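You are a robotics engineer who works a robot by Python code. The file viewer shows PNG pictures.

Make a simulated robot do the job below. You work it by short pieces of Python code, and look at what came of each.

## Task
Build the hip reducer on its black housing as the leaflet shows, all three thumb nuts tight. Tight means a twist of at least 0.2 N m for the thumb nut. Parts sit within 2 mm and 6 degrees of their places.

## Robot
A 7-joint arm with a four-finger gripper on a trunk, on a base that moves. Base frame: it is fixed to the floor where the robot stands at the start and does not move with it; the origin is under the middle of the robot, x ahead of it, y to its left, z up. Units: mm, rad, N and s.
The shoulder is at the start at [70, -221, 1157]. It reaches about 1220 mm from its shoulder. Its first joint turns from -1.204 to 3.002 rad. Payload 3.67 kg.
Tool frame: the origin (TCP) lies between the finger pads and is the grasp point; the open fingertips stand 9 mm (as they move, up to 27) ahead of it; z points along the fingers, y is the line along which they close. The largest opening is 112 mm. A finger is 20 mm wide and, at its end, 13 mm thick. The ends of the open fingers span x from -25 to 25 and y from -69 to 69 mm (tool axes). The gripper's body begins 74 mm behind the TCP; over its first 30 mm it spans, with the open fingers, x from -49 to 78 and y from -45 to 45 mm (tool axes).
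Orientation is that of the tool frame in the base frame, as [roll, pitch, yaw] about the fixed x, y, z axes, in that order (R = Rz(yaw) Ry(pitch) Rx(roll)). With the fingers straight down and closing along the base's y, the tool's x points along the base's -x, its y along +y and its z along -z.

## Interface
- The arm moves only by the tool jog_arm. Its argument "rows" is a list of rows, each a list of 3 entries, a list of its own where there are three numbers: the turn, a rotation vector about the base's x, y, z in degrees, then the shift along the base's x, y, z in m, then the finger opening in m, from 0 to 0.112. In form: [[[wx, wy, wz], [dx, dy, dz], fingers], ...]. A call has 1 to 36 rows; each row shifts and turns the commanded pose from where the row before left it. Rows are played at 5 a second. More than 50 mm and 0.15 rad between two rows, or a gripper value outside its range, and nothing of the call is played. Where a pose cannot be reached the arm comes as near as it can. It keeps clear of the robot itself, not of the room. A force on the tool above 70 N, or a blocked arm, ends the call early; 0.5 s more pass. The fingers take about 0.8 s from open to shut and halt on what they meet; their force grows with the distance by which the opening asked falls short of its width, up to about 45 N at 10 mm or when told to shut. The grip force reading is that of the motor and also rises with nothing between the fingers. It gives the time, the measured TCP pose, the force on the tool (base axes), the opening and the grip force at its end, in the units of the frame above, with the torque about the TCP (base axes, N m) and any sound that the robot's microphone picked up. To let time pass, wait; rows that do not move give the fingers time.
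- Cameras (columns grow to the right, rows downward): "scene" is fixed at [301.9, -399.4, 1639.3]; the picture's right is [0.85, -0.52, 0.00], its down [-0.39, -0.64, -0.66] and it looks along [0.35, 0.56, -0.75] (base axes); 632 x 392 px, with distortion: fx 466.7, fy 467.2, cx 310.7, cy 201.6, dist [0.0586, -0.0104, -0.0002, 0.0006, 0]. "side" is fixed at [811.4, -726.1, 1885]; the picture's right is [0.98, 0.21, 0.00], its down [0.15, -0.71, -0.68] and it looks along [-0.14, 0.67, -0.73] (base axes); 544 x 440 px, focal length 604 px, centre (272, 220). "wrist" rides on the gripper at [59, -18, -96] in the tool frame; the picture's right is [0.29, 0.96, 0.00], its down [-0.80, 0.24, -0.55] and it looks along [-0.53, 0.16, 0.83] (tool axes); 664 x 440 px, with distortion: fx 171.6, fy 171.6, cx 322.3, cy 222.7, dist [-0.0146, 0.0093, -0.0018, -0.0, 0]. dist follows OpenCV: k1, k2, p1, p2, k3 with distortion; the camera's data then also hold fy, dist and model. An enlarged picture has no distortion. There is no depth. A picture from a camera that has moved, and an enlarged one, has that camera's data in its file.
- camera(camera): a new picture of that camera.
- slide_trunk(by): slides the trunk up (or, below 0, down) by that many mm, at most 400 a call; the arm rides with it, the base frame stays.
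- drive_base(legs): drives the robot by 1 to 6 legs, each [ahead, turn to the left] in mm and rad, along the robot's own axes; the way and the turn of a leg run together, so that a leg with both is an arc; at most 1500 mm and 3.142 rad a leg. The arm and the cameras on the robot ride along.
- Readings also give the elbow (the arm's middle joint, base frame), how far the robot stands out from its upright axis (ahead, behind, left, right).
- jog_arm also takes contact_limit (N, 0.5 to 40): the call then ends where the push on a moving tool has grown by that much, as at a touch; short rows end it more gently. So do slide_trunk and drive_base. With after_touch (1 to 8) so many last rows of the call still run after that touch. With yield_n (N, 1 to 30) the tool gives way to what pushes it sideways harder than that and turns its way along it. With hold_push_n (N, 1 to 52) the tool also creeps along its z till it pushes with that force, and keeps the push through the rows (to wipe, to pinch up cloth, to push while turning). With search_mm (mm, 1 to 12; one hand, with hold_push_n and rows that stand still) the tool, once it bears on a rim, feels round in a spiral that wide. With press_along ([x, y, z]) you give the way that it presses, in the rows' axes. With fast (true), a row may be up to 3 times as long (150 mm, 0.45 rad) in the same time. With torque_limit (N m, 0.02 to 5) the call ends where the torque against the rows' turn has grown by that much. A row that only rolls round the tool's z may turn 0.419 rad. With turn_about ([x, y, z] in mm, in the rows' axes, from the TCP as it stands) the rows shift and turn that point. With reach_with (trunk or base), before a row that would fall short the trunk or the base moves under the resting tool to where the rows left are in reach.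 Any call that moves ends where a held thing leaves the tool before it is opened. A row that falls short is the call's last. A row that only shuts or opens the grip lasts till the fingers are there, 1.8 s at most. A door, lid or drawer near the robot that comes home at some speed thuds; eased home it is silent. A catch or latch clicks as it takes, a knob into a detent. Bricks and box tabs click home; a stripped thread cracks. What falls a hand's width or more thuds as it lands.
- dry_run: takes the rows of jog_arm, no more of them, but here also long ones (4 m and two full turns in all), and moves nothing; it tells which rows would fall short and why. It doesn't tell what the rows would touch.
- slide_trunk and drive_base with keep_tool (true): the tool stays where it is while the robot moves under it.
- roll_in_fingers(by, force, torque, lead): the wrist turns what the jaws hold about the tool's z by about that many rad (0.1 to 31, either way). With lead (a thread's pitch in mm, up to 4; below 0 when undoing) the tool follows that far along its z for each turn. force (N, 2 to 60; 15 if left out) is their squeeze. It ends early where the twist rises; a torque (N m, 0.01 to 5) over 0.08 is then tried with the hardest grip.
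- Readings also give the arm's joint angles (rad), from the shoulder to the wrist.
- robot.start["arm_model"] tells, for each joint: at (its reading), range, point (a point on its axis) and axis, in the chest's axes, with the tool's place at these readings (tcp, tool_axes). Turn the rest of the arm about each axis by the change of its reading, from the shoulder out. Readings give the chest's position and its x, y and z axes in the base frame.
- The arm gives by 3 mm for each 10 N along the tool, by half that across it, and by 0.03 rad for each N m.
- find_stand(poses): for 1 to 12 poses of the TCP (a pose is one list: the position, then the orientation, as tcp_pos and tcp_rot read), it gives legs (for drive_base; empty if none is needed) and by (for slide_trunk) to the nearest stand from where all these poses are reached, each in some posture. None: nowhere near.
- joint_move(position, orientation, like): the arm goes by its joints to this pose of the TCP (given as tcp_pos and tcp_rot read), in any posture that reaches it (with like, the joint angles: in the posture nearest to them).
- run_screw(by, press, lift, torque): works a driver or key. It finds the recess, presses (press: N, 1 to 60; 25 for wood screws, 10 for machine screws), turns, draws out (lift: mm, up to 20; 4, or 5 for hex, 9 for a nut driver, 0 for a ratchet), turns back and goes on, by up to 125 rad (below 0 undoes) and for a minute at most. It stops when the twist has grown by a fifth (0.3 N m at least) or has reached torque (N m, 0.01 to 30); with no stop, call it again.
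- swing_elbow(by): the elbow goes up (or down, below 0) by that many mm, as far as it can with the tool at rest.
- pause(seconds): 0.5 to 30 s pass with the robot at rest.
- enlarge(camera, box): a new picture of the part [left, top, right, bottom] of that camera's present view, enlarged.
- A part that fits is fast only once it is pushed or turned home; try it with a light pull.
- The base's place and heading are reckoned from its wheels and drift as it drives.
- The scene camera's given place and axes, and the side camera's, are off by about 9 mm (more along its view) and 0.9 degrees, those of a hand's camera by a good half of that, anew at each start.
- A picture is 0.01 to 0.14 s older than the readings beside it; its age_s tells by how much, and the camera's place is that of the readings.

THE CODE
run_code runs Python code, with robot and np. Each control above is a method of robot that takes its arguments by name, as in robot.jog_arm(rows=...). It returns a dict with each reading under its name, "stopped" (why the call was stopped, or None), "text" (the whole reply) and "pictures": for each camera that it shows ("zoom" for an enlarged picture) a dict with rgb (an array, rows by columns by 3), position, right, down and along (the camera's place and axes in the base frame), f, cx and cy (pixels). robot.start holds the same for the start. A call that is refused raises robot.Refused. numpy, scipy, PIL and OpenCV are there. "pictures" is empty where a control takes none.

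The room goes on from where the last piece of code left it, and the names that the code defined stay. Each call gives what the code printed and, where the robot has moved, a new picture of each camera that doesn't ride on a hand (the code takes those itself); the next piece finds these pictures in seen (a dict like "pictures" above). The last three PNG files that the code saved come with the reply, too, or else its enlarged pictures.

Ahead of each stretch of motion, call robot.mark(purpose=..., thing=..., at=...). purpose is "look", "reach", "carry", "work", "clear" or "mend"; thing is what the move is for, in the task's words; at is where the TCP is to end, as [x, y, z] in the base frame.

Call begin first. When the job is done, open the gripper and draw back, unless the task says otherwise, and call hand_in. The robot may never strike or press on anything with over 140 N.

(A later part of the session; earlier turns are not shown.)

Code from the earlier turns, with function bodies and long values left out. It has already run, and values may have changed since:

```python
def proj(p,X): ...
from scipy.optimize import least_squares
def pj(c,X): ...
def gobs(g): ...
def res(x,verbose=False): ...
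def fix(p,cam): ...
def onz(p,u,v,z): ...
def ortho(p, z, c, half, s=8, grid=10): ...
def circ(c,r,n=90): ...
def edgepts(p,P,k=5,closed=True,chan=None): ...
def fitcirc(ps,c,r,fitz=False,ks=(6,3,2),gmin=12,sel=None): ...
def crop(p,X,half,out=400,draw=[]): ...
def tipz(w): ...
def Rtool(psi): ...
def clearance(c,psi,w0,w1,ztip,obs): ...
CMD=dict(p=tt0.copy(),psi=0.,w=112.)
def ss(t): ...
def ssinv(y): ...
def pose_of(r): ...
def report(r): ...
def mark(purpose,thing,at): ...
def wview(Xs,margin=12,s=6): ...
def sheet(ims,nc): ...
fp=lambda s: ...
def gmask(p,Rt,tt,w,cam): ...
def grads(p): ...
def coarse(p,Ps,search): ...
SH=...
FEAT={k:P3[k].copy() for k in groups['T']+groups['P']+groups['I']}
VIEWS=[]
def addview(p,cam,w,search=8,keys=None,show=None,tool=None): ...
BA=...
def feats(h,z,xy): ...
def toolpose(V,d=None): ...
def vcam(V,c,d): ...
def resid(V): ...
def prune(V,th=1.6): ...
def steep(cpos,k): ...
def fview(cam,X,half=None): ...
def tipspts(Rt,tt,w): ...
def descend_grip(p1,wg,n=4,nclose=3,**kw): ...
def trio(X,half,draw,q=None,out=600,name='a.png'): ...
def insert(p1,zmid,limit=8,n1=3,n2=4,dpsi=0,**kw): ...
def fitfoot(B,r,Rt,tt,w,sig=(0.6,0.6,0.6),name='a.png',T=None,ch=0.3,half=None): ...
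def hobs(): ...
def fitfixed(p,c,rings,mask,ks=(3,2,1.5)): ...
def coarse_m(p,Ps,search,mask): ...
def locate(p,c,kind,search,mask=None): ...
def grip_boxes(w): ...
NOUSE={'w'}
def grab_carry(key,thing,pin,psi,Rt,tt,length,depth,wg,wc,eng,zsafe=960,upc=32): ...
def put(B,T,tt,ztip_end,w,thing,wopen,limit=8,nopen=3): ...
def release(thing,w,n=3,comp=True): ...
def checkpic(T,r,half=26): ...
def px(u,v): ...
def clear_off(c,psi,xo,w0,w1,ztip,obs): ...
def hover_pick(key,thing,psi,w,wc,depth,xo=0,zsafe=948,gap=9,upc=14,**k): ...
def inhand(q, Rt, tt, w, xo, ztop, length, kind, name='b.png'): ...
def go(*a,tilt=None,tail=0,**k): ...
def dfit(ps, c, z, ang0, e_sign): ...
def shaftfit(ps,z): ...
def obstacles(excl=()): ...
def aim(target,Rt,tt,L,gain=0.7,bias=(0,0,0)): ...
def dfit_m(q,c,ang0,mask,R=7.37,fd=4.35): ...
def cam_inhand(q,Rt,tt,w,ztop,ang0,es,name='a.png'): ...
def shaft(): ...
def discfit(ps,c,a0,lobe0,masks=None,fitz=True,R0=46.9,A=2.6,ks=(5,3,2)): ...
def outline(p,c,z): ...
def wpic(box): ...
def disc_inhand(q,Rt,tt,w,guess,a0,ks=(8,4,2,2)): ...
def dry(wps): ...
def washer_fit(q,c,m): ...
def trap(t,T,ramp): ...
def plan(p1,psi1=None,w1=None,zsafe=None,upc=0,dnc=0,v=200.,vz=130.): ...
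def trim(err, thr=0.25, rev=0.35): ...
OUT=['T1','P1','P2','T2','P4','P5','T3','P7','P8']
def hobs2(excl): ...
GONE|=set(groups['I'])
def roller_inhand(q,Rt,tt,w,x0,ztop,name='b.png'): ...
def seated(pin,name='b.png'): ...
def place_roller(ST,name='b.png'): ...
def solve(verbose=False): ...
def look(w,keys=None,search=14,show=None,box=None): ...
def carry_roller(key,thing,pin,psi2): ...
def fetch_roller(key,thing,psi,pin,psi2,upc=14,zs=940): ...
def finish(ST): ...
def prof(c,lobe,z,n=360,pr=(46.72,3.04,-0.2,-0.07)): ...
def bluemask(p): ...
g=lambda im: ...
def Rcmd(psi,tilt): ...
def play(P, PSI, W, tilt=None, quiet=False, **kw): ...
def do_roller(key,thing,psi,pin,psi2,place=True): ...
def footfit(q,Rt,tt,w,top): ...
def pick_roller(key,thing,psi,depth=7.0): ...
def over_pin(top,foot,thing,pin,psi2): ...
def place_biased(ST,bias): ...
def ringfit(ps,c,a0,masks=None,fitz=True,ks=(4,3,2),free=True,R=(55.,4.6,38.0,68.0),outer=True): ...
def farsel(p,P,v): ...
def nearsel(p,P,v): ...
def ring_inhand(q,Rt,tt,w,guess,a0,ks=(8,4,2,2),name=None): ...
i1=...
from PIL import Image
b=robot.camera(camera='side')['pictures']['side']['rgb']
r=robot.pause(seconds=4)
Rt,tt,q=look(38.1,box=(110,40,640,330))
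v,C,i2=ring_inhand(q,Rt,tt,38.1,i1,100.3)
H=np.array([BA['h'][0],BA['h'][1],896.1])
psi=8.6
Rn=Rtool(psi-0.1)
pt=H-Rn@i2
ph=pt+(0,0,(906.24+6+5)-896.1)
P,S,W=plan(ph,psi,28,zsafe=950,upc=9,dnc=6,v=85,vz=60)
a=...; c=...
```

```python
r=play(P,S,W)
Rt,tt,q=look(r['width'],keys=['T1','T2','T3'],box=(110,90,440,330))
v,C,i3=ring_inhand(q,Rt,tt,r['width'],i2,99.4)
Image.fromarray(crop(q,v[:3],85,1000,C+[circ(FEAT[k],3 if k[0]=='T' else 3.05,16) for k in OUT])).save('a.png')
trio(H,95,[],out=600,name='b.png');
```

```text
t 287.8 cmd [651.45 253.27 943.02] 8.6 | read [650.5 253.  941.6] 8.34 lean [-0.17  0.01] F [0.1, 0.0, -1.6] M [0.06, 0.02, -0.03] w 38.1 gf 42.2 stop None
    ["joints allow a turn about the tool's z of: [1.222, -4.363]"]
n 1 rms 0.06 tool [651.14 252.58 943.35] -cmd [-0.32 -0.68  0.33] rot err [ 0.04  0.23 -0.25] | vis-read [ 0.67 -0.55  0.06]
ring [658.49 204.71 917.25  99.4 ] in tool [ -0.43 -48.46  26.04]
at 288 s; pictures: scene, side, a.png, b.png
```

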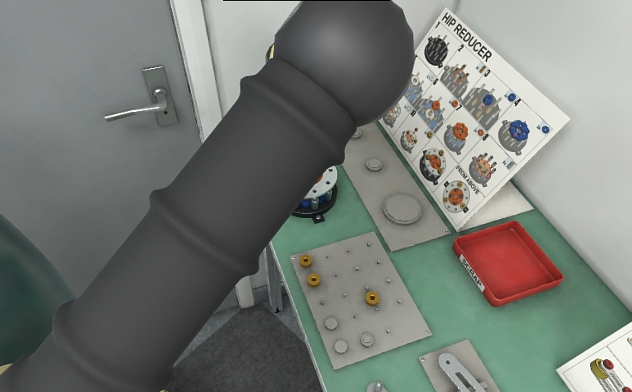

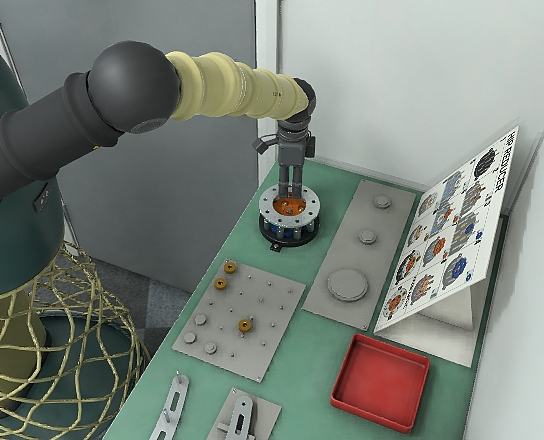

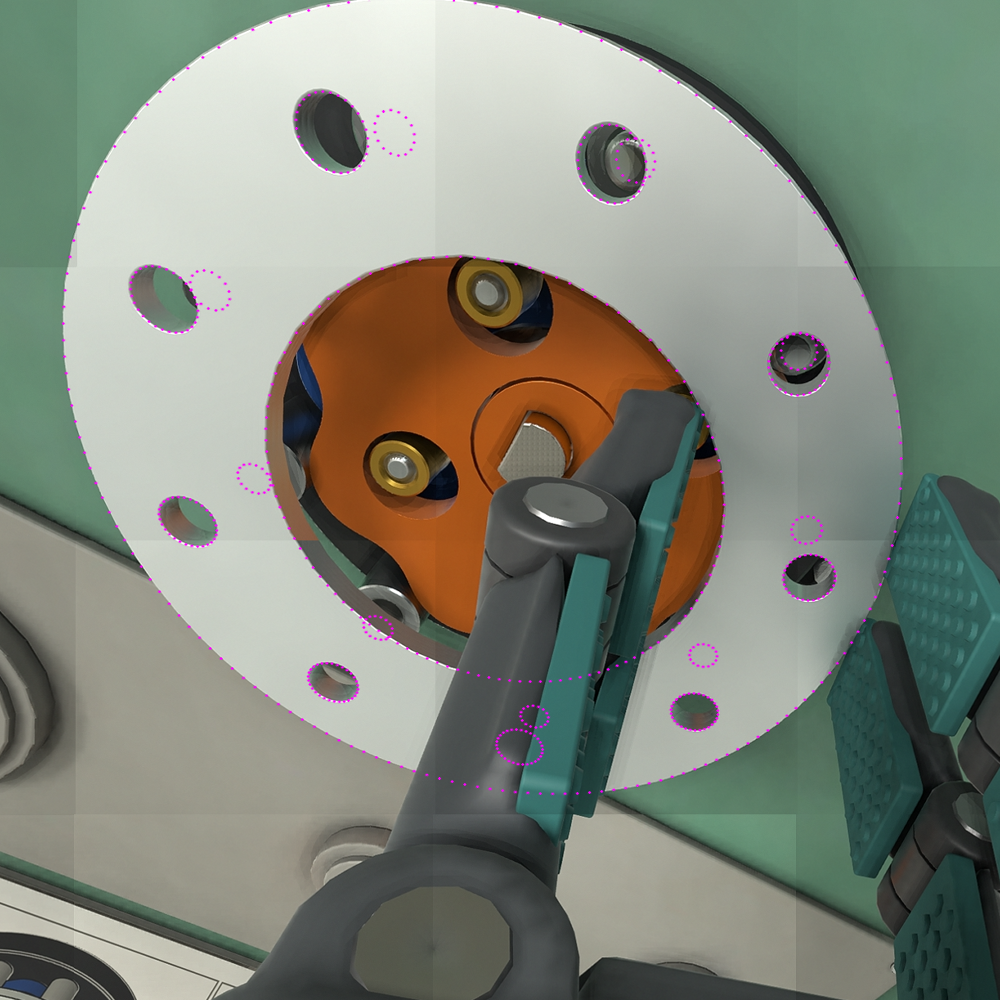

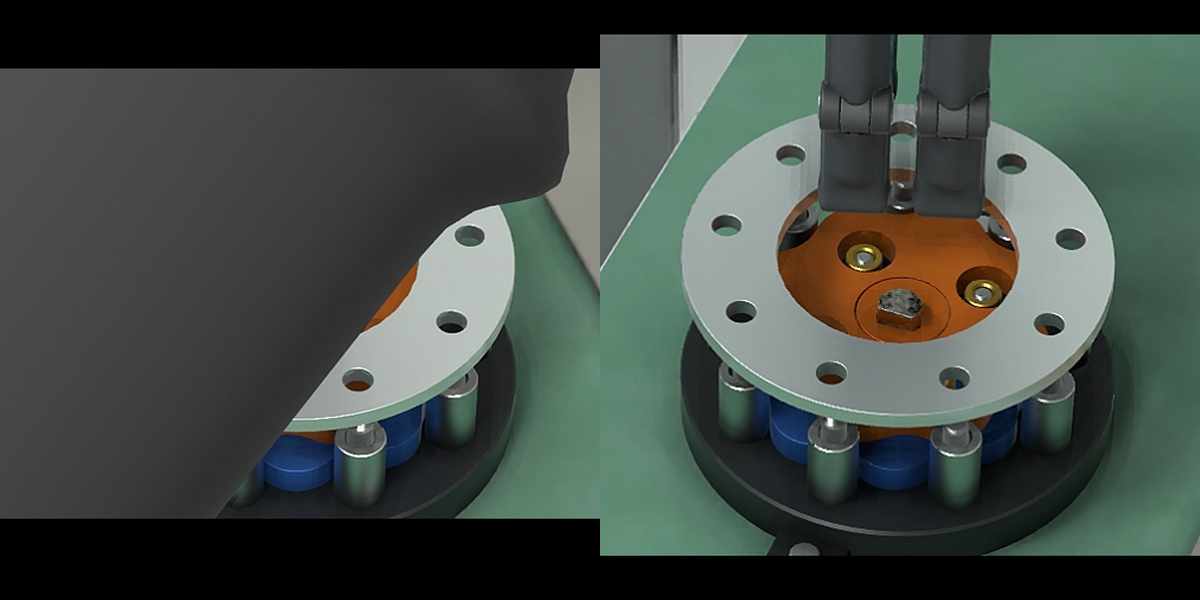

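```python
GONE-={'I0','I3'}
Rt,tt,q=look(38.1,keys=['I0','I3','T3'],box=(110,90,440,330),search=6)
GONE|={'I0','I3'}
print(VIEWS[-1]['ob'].keys())
v,C,i3=ring_inhand(q,Rt,tt,38.1,i3,99.4)
ps=fview('side',H+(0,0,15))
v2,C2=ringfit([ps],v[:3],99.4,[gmask(ps,Rt,tt,38.1,'side')],fitz=False,free=False,ks=(3,2,2),R=(55.02,4.62,37.98,67.93)); print('side',v2[:4])
Image.fromarray(np.hstack([crop(q,H+(-15,0,0),60,800,C+[circ(FEAT[k],3 if k[0]=='T' else (3.05 if k[0]=='P' else 2.1),24) for k in OUT+['I0','I3']]),crop(ps,H+(0,0,15),75,800,C2+[circ(FEAT[k],2.1,12) for k in ['I1','I2']])])).save('a.png')
```

```text
n 3 rms 1.91 tool [651.22 253.11 941.84] -cmd [-0.24 -0.16 -1.18] rot err [ 0.12  0.28 -0.34] | vis-read [ 0.75 -0.02 -1.45]
dict_keys(['I0', 'I3', 'T3'])
ring [658.66 205.24 915.31  99.29] in tool [ -0.62 -48.51  26.4 ]
side [657.24 206.81 915.31  99.38]
at 288 s; pictures: a.png
```

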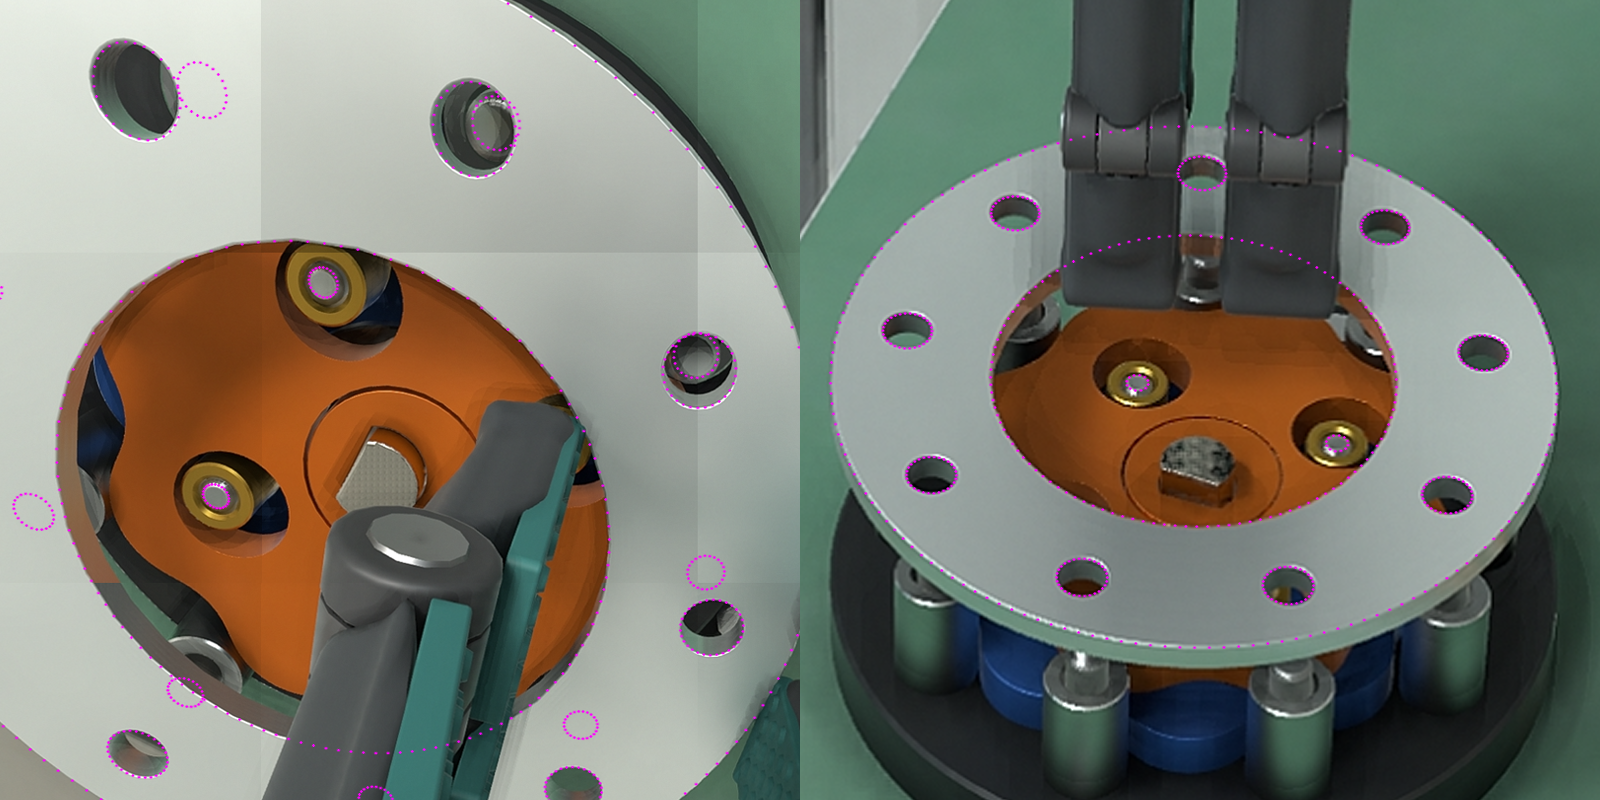

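```python
VIEWS.pop(); VIEWS.pop()
GONE-={'I0','I3'}
Rt,tt,q=look(38.1,keys=['I0','I3'],box=(110,90,440,330),search=6)
GONE|={'I0','I3'}
print(VIEWS[-1]['ob'].keys())
v,C,i3=ring_inhand(q,Rt,tt,38.1,i3,99.4)
ps=fview('side',H+(0,0,15)); ms=gmask(ps,Rt,tt,38.1,'side')
v2,C2=ringfit([ps],v[:3],99.4,[ms],fitz=False,free=False,ks=(3,2,2),R=(55.02,4.62,37.98,67.93)); print('side',v2[:4])
for k in ('I1','I2'): print(k,fitfixed(ps,FEAT[k],[(5.95,0),(2.9,-0.8)],np.zeros_like(ms)),FEAT[k])
pc=fview('scene',H+(0,0,15))
Image.fromarray(np.hstack([crop(q,FEAT[k],9,400,C+[circ(FEAT[k],3 if k[0]=='T' else (3.05 if k[0]=='P' else 2.1),24)]) for k in ('T3','P7','I0','I3')])).save('a.png')
```

```text
n 2 rms 0.12 tool [650.26 253.47 943.18] -cmd [-1.19  0.2   0.16] rot err [ 0.05  0.25 -0.24] | vis-read [-0.21  0.34 -0.11]
dict_keys(['I0', 'I3'])
ring [657.53 205.63 917.21  99.41] in tool [ -0.34 -48.42  25.89]
side [657.4  205.82 916.34  99.39]
I1 (array([682.92, 221.86]), np.float64(0.26394308975151276)) [682.95 221.85 888.07]
I2 (array([642.5 , 229.24]), np.float64(0.2804911797190628)) [642.54 229.42 888.07]
at 288 s; pictures: a.png
```

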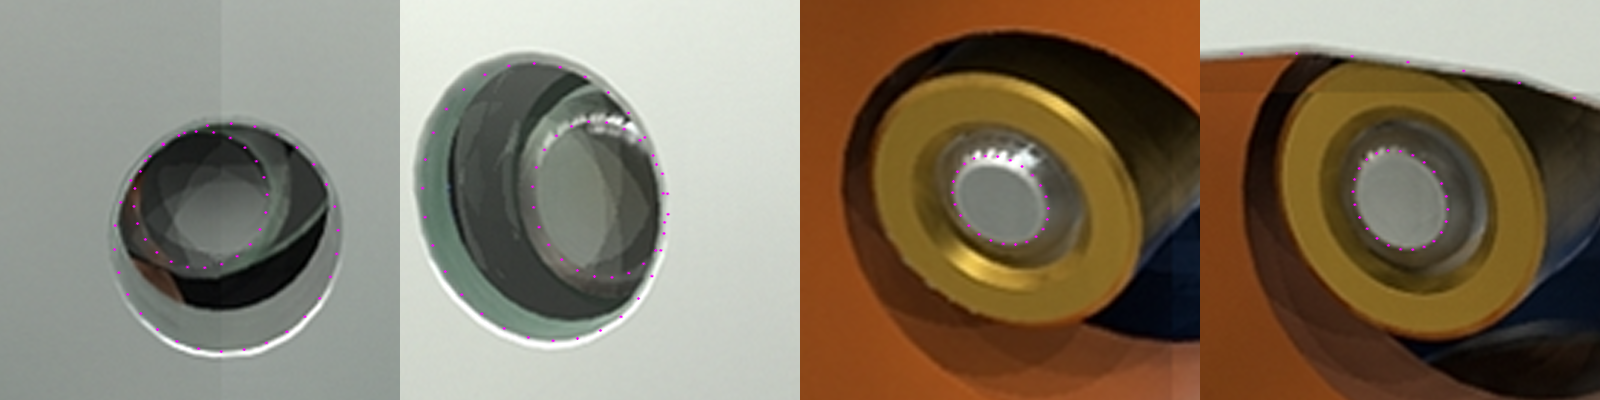

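```python
err=np.array([657.48,205.5])-H[:2]; d=trim(err,rev=0.45); print(d)
p1=CMD['p']+(d[0],d[1],-3.5)
r=go(p1)
GONE-={'I0','I3'}
Rt,tt,q=look(38.1,keys=['I0','I3'],box=(110,90,440,330),search=6)
GONE|={'I0','I3'}
v,C,i3=ring_inhand(q,Rt,tt,38.1,i3,99.4)
ps=fview('side',H+(0,0,15)); ms=gmask(ps,Rt,tt,38.1,'side')
v2,C2=ringfit([ps],v[:3],99.4,[ms],fitz=False,free=False,ks=(3,2,2),R=(55.02,4.62,37.98,67.93)); print('side',v2[:4])
Image.fromarray(np.hstack([crop(q,FEAT[k],9,400,C+[circ(FEAT[k],3 if k[0]=='T' else (3.05 if k[0]=='P' else 2.1),24)]) for k in ('T3','P7','I0','I3')])).save('a.png')
```

```text
[ 1.03 -0.05]
t 288.5 cmd [652.49 253.21 939.52] 8.6 | read [652.6 254.1 940.2] 8.34 lean [-0.17  0.01] F [-0.2, 0.1, -1.9] M [0.09, -0.02, -0.02] w 38.1 gf 42.6 stop None
    ["joints allow a turn about the tool's z of: [1.222, -4.363]"]
n 2 rms 0.1 tool [651.67 253.9  939.6 ] -cmd [-0.81  0.69  0.08] rot err [-0.01  0.32 -0.31] | vis-read [-0.31  0.34 -0.19]
ring [658.95 205.99 913.49  99.36] in tool [ -0.44 -48.48  26.08]
side [658.48 206.54 913.49  99.4 ]
at 289 s; pictures: scene, side, a.png
```

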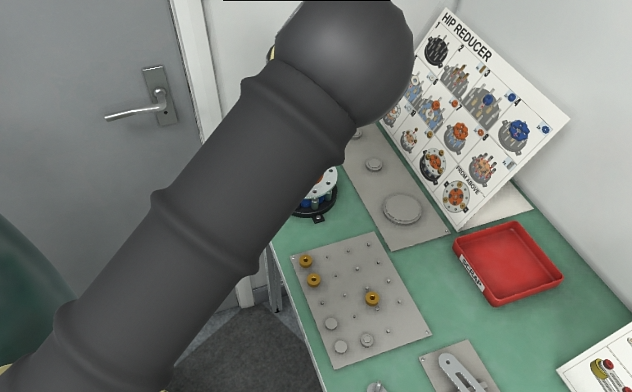

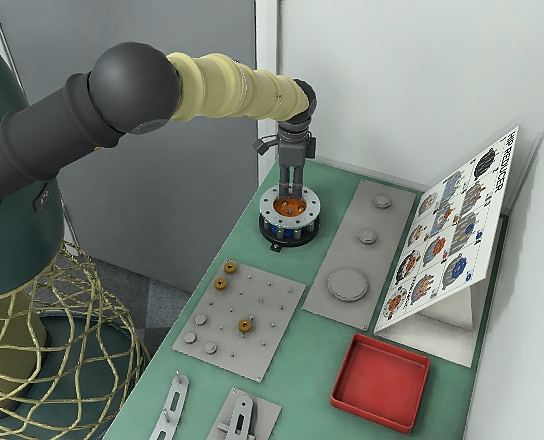

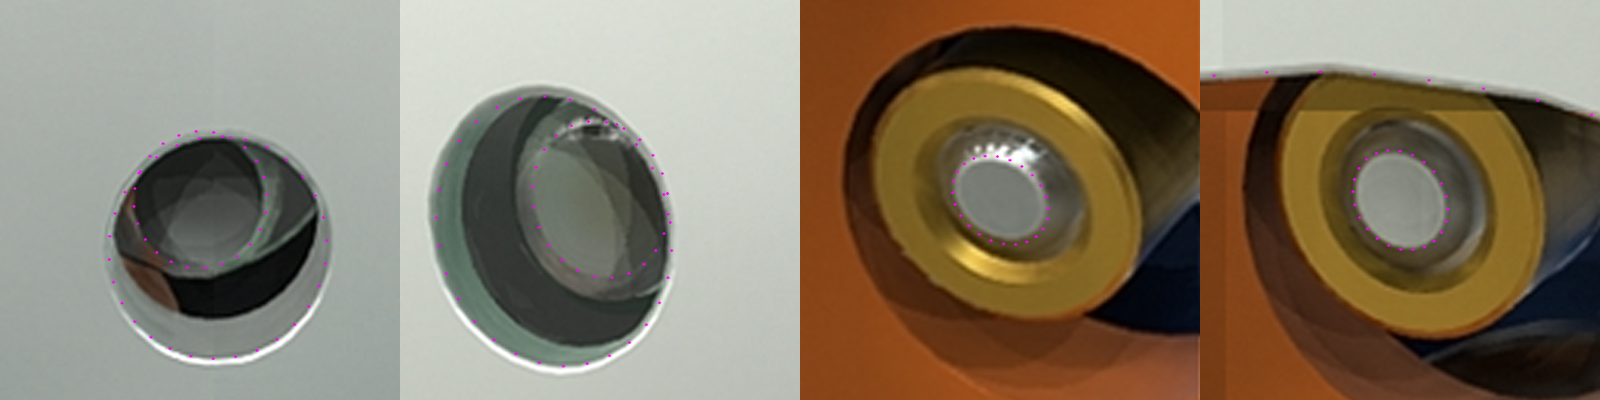

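```python
p1=CMD['p']+(0.05,-0.35,0); p1[2]=921.3
r=insert(p1,936.5,limit=7,n1=2,n2=7)
GONE-={'I0','I3'}
Rt,tt,q=look(38.1,keys=['I0','I3'],box=(110,90,440,330),search=6)
GONE|={'I0','I3'}
v,C,i4=ring_inhand(q,Rt,tt,38.1,i3,99.4)
ps=fview('side',H)
Image.fromarray(np.hstack([crop(q,H,80,800,C),crop(ps,H,80,800,[])])).save('a.png')
```

```text
t 290.7 cmd [652.54 252.86 921.3 ] 8.6 | read [651.6 254.7 922.3] 8.23 lean [-0.17 -0.06] F [-0.9, -1.2, -0.9] M [0.02, -0.01, -0.01] w 38.1 gf 42.4 stop None
    ["joints allow a turn about the tool's z of: [1.222, -4.363]"]
n 2 rms 0.61 tool [651.77 253.36 921.88] -cmd [-0.76  0.49  0.58] rot err [-0.08  0.19 -0.37] | vis-read [0.46 0.44 0.83]
ring [658.9  205.35 896.01  99.35] in tool [ -0.27 -48.51  25.91]
at 291 s; pictures: scene, side, a.png
```

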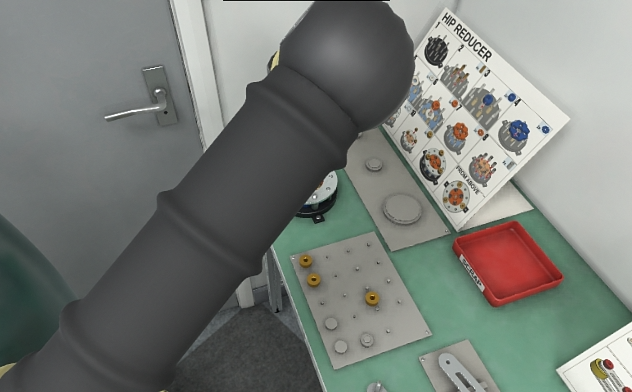

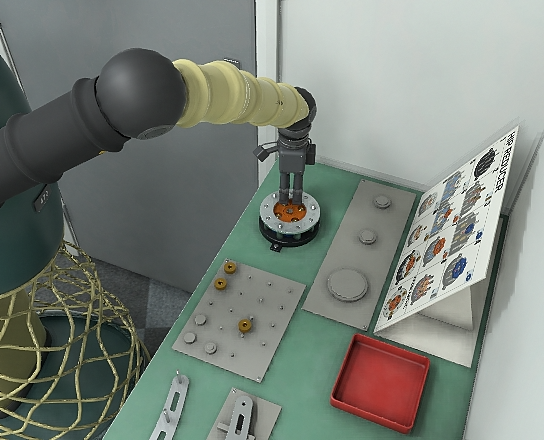

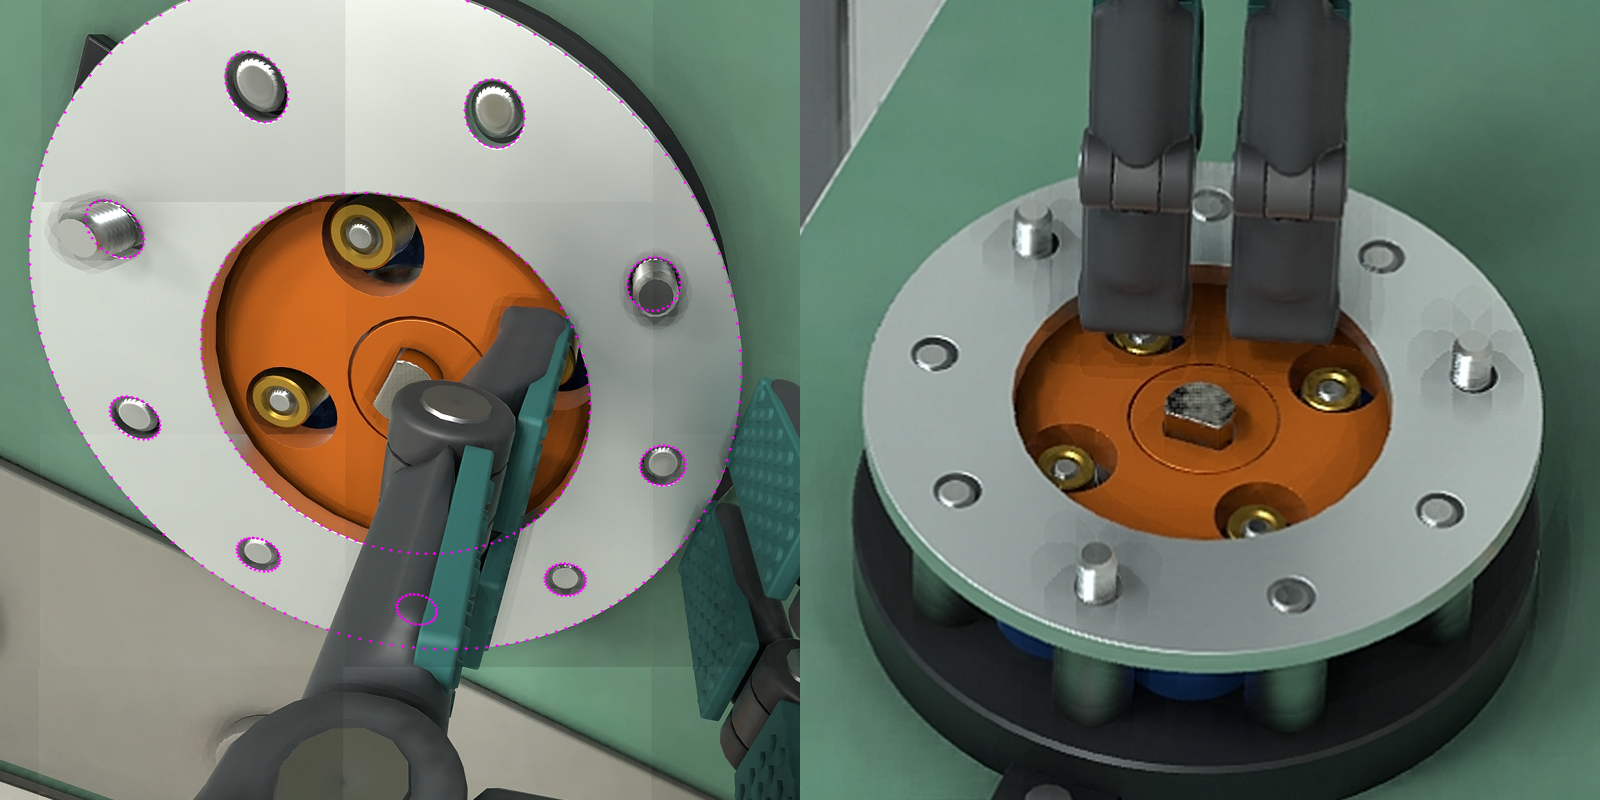

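```python
p=CMD['p'].copy()
mark('clear','cover ring',p+(0,0,24))
r=play([p,p,p,p+(0,0,4),p+(0,0,14),p+(0,0,24)],[8.6]*6,[38,45,46,46,46,46])
GONE|={'Ring'}
GONE-={'I0','I3'}
Rt,tt,q=look(46,keys=['I0','I3','T1','T2','T3'],box=(130,90,440,300),search=6)
GONE|={'I0','I3'}
m=gmask(q,Rt,tt,46,'wrist')
v,C=ringfit([q],H,99.4,[m],fitz=True,free=False,ks=(4,2,2),R=(55.02,4.62,37.98,67.93)); print(v[:4])
ps=fview('side',H)
Image.fromarray(np.hstack([crop(q,FEAT['T1']-(0,0,5),12,600,[np.array([FEAT['T1']+(0,4,-i*1.25) for i in range(9)])]),crop(q,FEAT['T3']-(0,0,5),12,600,[]),crop(ps,FEAT['T1']-(0,0,5),12,600,[])])).save('a.png')
z=robot.enlarge(camera='scene',box=[425,120,505,220])['pictures']['zoom']['rgb']; Image.fromarray(z).save('b.png')
for k in ('n1','n2','n3'): print(k,FEAT[k])
```

```text
t 292.8 cmd [652.54 252.86 945.3 ] 8.6 | read [652.3 254.3 945.8] 8.23 lean [-0.17 -0.06] F [-0.1, 0.2, -0.7] M [0.01, 0.0, 0.0] w 45.1 gf 0.1 stop None
    ["joints allow a turn about the tool's z of: [1.222, -4.363]"]
n 4 rms 0.13 tool [651.08 254.66 945.44] -cmd [-1.46  1.79  0.14] rot err [-0.06  0.16 -0.34] | vis-read [-0.06  0.77  0.52]
[659.47 205.77 896.1   99.37]
n1 [561.85  40.44 868.15]
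n2 [553.37  -4.8  868.15]
n3 [627.42 -93.62 868.15]
at 293 s; pictures: scene, side, a.png, b.png
```

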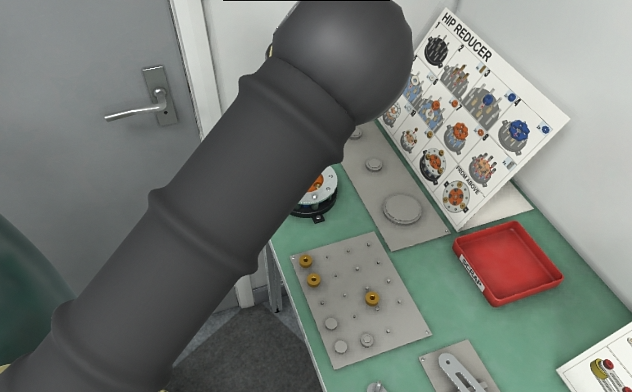

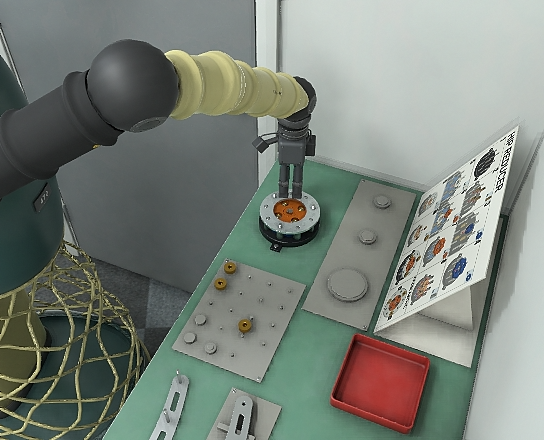

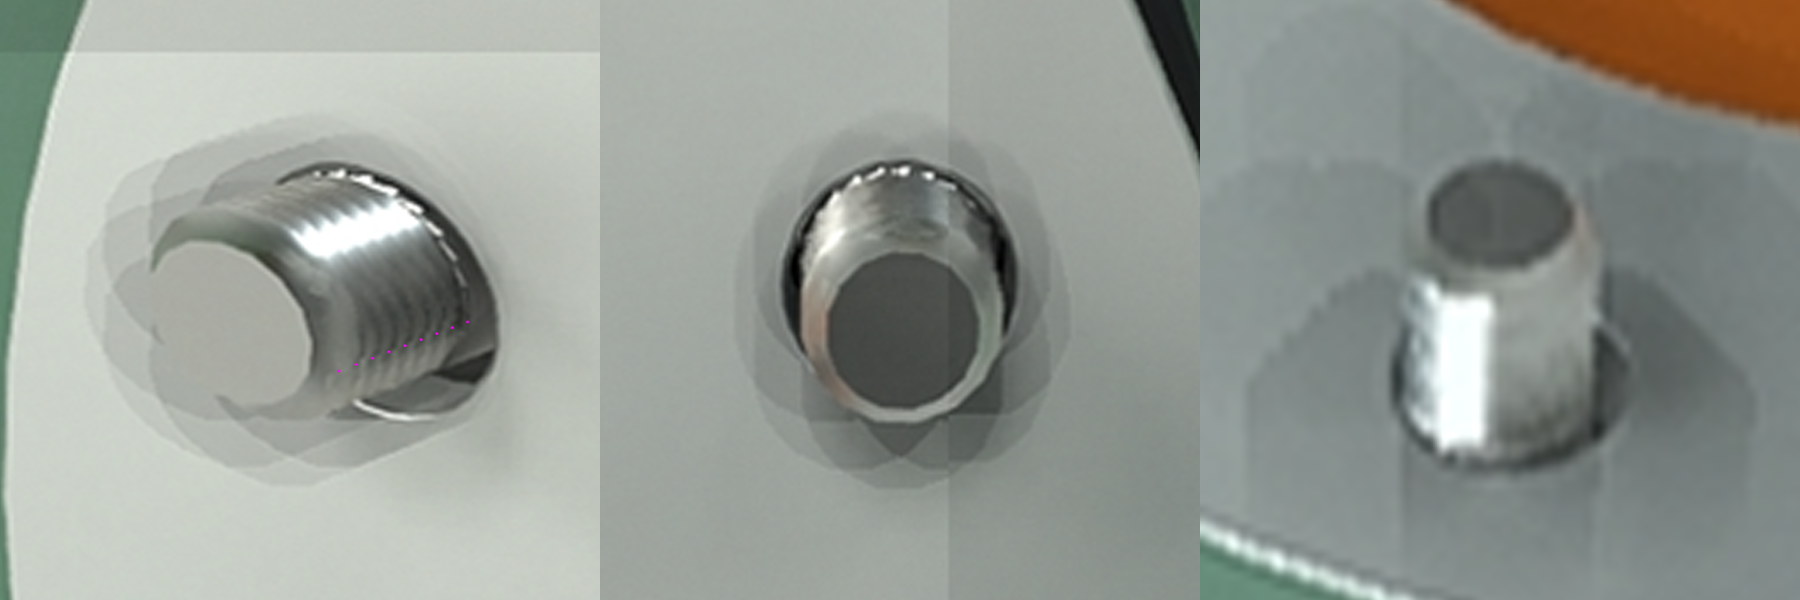

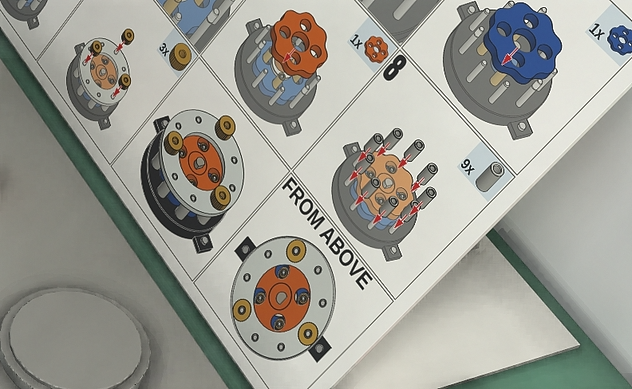

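```python
for k in ('n1','n2','n3'):
    ob=obstacles((k,))
    print(k,[(ps_,)+tuple(np.round(x,1) if not isinstance(x,str) and x is not None else x for x in clearance(FEAT[k],ps_,22,36,858.5,ob)) for ps_ in (60,70,80,90,100,110,120)])
pa=fix(seen['scene'],'scene') if False else None
```

```text
n1 [(60, np.float64(5.9), 'n2'), (70, np.float64(8.2), 'n2'), (80, np.float64(11.0), 'n2'), (90, np.float64(7.9), 'n2'), (100, np.float64(5.6), 'n2'), (110, np.float64(2.1), 'n2'), (120, np.float64(-2.6), 'n2')]
n2 [(60, np.float64(5.9), 'n1'), (70, np.float64(8.2), 'n1'), (80, np.float64(11.0), 'n1'), (90, np.float64(7.9), 'n1'), (100, np.float64(5.6), 'n1'), (110, np.float64(2.1), 'n1'), (120, np.float64(-2.6), 'n1')]
n3 [(60, np.float64(-0.3), 'g6'), (70, np.float64(2.4), 'g6'), (80, np.float64(5.3), 'g6'), (90, np.float64(7.7), 'g6'), (100, np.float64(4.7), 'g6'), (110, np.float64(1.8), 'g6'), (120, np.float64(-0.8), 'g6')]
at 293 s; pictures: none, as the robot has not moved
```

```python
print(dry([(FEAT['n1']+(0,0,40),85),(FEAT['T3']+(0,0,30),85),(FEAT['T3']+(0,0,30),0),(FEAT['T3']+(0,0,30),170),(FEAT['T2']+(0,0,30),170),(FEAT['T2']+(0,0,30),0)]))
Rt,tt,q=hover_pick('n1','thumb nut',85,36,23,6.5,zsafe=946,gap=8,upc=0,tail=2)
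m=gmask(q,Rt,tt,36,'wrist')
ps=trio(FEAT['n1']-(0,0,4),32,[circ(FEAT['n1'],12.5,36),circ(FEAT['n1']-(0,0,10),12.5,36),circ(FEAT['n1']-(0,0,0.9),4.45,18)],q)
```

```text
every row is in reach
t 296.3 cmd [561.85  40.44 902.94] 85.0 | read [561.7  40.5 903.9] 84.77 lean [ 0.14 -0.07] F [-0.2, -0.8, -0.1] M [-0.02, -0.01, -0.01] w 36.7 gf 0.1 stop None
    ["joints allow a turn about the tool's z of: [3.84, -3.142]"]
n 2 rms 0.19 tool [560.92  40.44 904.19] -cmd [-0.93 -0.01  1.25] rot err [ 0.06 -0.2  -0.34] | vis-read [ 0.    0.85 -0.31]
tip-b [-0.84  0.02  9.25]
at 296 s; pictures: scene, side, a.png
```

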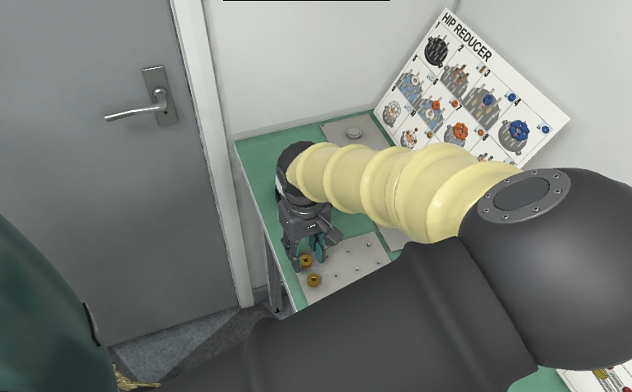

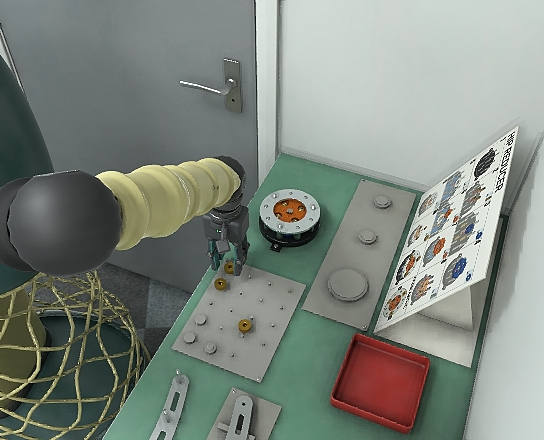

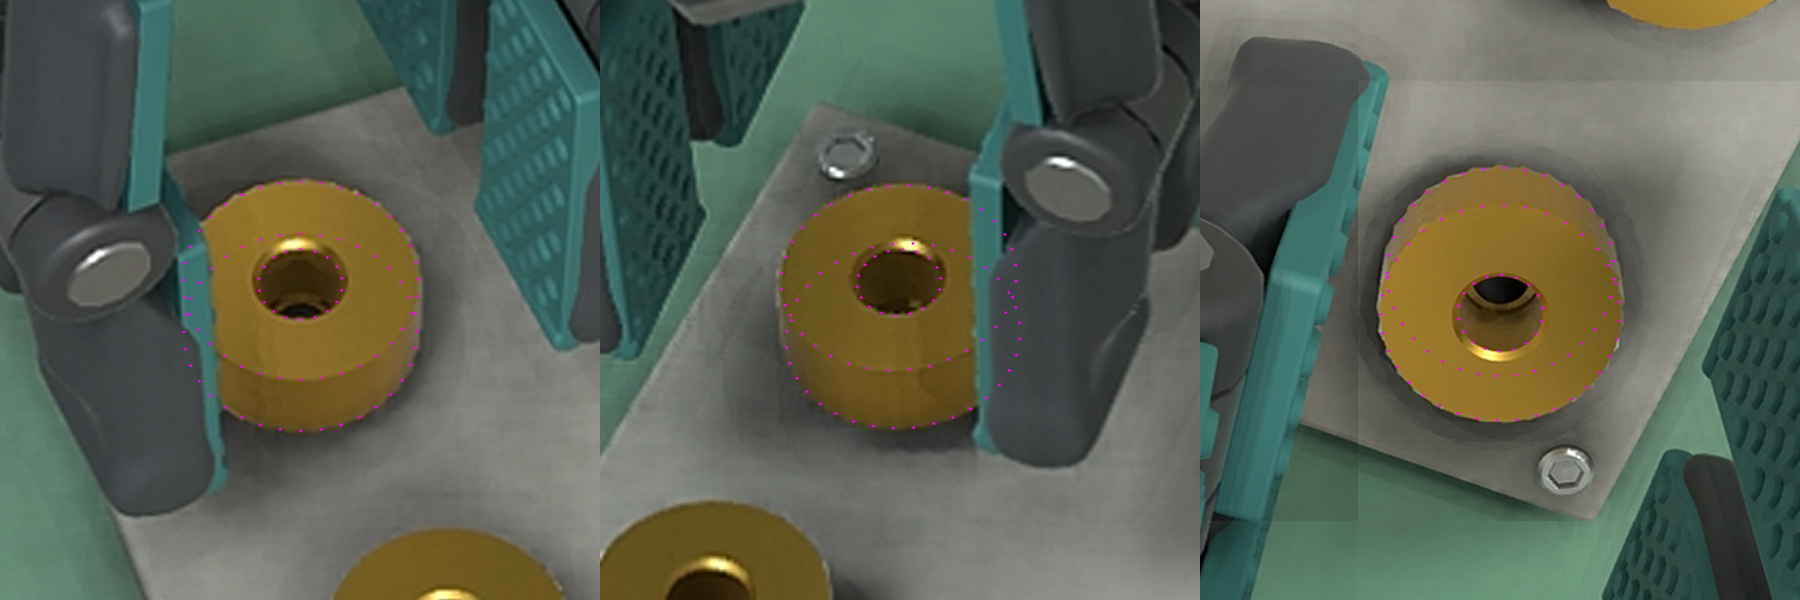

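```python
def nut_inhand(q,Rt,tt,w,z0=20.3):
    m=gmask(q,Rt,tt,w,'wrist'); c=tt+Rt@np.array([0,0,z0]); v=c.copy()
    rings=[(12.5,0),(4.45,-0.9)]
    for k in (10,6,3,2):
        obs=[]
        for r_,dz in rings:
            P=circ((v[0],v[1],v[2]+dz),r_,72); e,n,g_,ok=edgepts(q,P,k); u=np.clip(np.round(proj(q,P)).astype(int),0,np.array(m.shape[::-1])-1)
            ok&=(g_>5)&(m[u[:,1],u[:,0]]==0)
            d=q['position'][:2]-v[:2]; d/=np.linalg.norm(d); s=((P-v)[:,:2]@d)/r_
            ok&=(s<-0.1) if r_>10 else True
            obs.append((r_,dz,e,n,ok))
        P=circ((v[0],v[1],v[2]-10),12.5,72); e,n,g_,ok=edgepts(q,P,k); s=((P-v)[:,:2]@d)/12.5; u=np.clip(np.round(proj(q,P)).astype(int),0,np.array(m.shape[::-1])-1)
        obs.append((12.5,-10,e,n,ok&(g_>5)&(s>0.4)&(m[u[:,1],u[:,0]]==0)))
        f=lambda x:np.concatenate([((proj(q,circ((x[0],x[1],x[2]+dz),r_,72))-e)*n).sum(1)[ok] for r_,dz,e,n,ok in obs]+[(x[2:3]-c[2])*3])
        v=least_squares(f,v,loss='cauchy',f_scale=1.0).x
    C=[circ(v,12.5,48),circ(v-(0,0,0.9),4.45,24),circ(v-(0,0,10),12.5,24)]
    it=Rt.T@(v-tt); print('nut',v,'in tool',it,[int(o[4].sum()) for o in obs]); return v,C,it
e=tt+Rt@np.array([0,0,tipz(23)])-FEAT['n1']; d=trim(e)
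p1=CMD['p']+(d[0],d[1],-(e[2]+6.5))
r=descend_grip(p1,12,n=4,nclose=3)
Rt,tt,q=look(r['width'],keys=['n2','n3','T1'],box=(250,90,420,260))
v,C,it=nut_inhand(q,Rt,tt,r['width'])
trio(FEAT['n1']-(0,0,4),28,C,q);
```

```text
t 298.3 cmd [562.34  40.43 887.19] 85.0 | read [563.1  40.8 887.3] 84.49 lean [ 0.15 -0.01] F [-0.6, 1.2, -0.2] M [0.02, -0.01, 0.0] w 23.5 gf 41.6 stop None
    ['mean force: [0.04, -0.03, 0.18]', "joints allow a turn about the tool's z of: [3.665, -3.142]"]
n 1 rms 0.03 tool [562.12  40.79 886.72] -cmd [-0.23  0.36 -0.46] rot err [ 0.01 -0.1  -0.48] | vis-read [-0.44 -0.27  0.03]
nut [562.44  40.56 869.22] in tool [ 0.21 -0.31 17.5 ] [18, 63, 16]
at 298 s; pictures: scene, side, a.png
```

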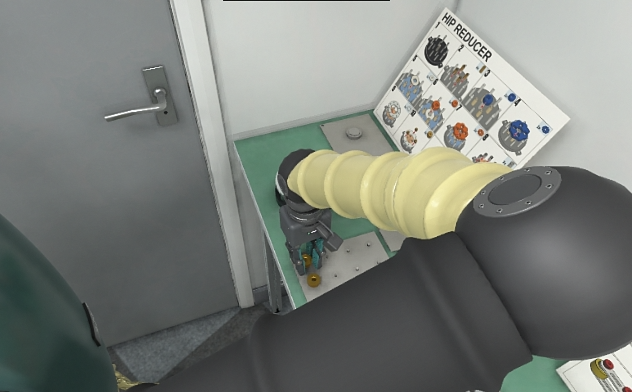

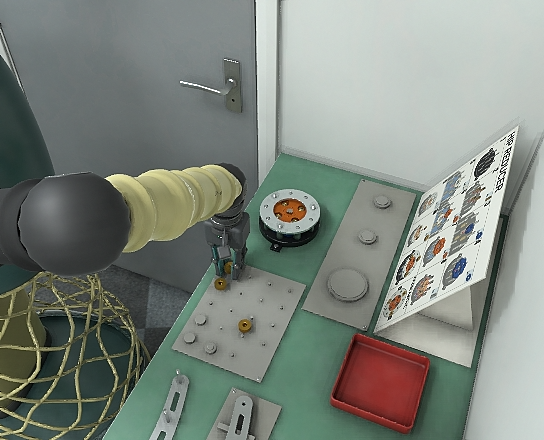

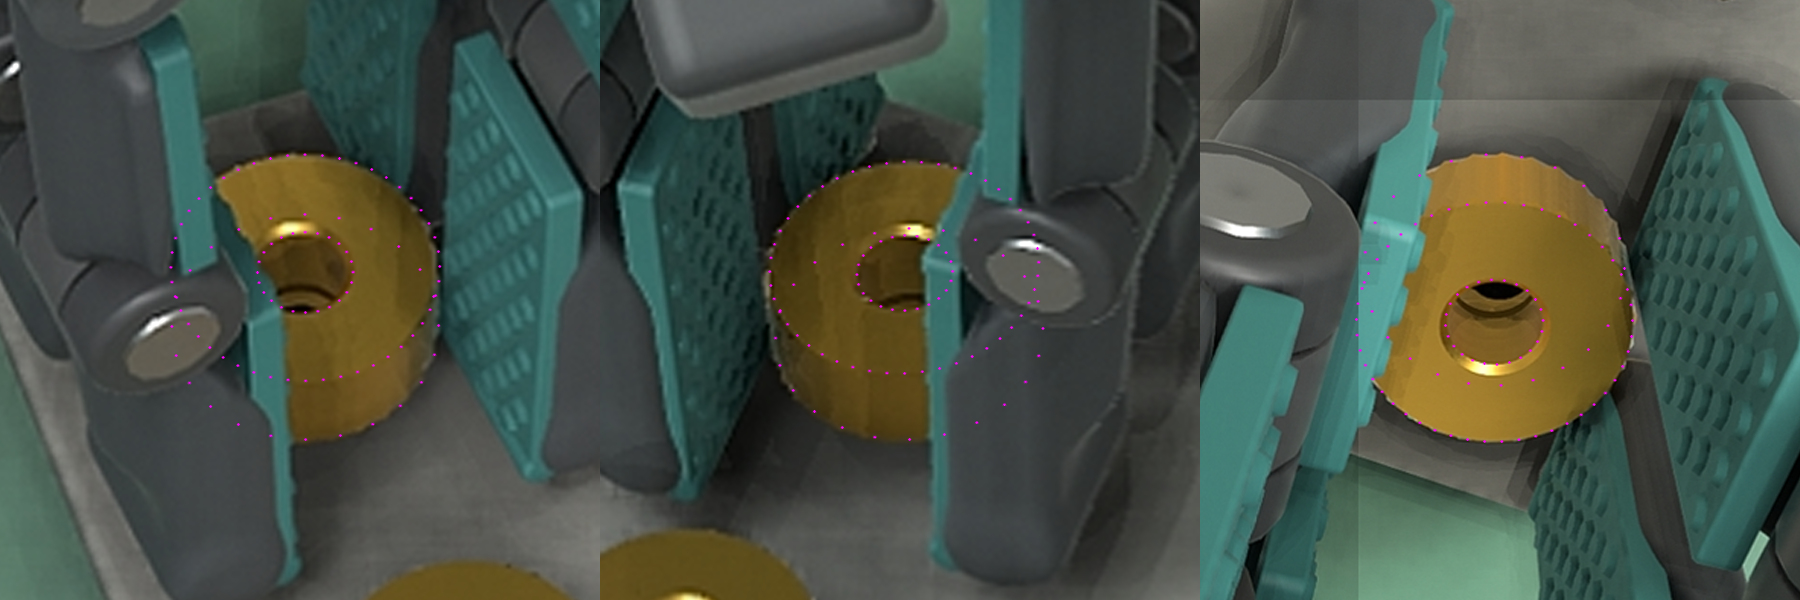

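```python
GONE|={'n1'}
T=FEAT['T3']; it=np.array([0.1,-0.2,18.2]); psi=85
pt=T+(0,0,10)-Rtool(psi)@it
mark('carry','thumb nut',pt)
r=go(pt+(0,0,4.5),psi,12,zsafe=950,upc=14,dnc=6,v=170,vz=90,tail=2)
GONE-={'I0','I1','I2','I3'}
KS=['T1','T2','T3','I0','I1','I2','I3','P1','P2','P4','P5','P7','P8']
Rt,tt,q=look(r['width'],keys=[k for k in KS if k!='T3'],box=(250,90,520,280),search=10)
print(VIEWS[-1]['ob'].keys())
v,C,it=nut_inhand(q,Rt,tt,r['width'],18.3)
print('err',v-T)
trio(T+(0,0,6),28,C+[circ(T,3,16)],q);
Image.fromarray(crop(q,H,80,900,[circ(FEAT[k],3 if k[0]!='I' else 2.1,16) for k in KS])).save('b.png')
```

```text
t 301.8 cmd [617.01 241.34 938.94] 85.0 | read [617.6 240.5 941. ] 84.55 lean [ 0.01 -0.17] F [-0.5, 0.1, 0.1] M [0.02, 0.03, 0.01] w 23.5 gf 40.6 stop None
    ["joints allow a turn about the tool's z of: [2.443, -2.967]"]
n 4 rms 0.36 tool [616.68 240.71 940.39] -cmd [-0.33 -0.63  1.45] rot err [-0.32  0.08 -0.41] | vis-read [0.03 0.59 0.2 ]
dict_keys(['I0', 'I1', 'I3', 'P7'])
nut [616.87 240.6  922.29] in tool [-0.01 -0.21 18.11] [16, 63, 16]
err [-0.33 -0.62 16.04]
at 302 s; pictures: scene, side, a.png, b.png
```

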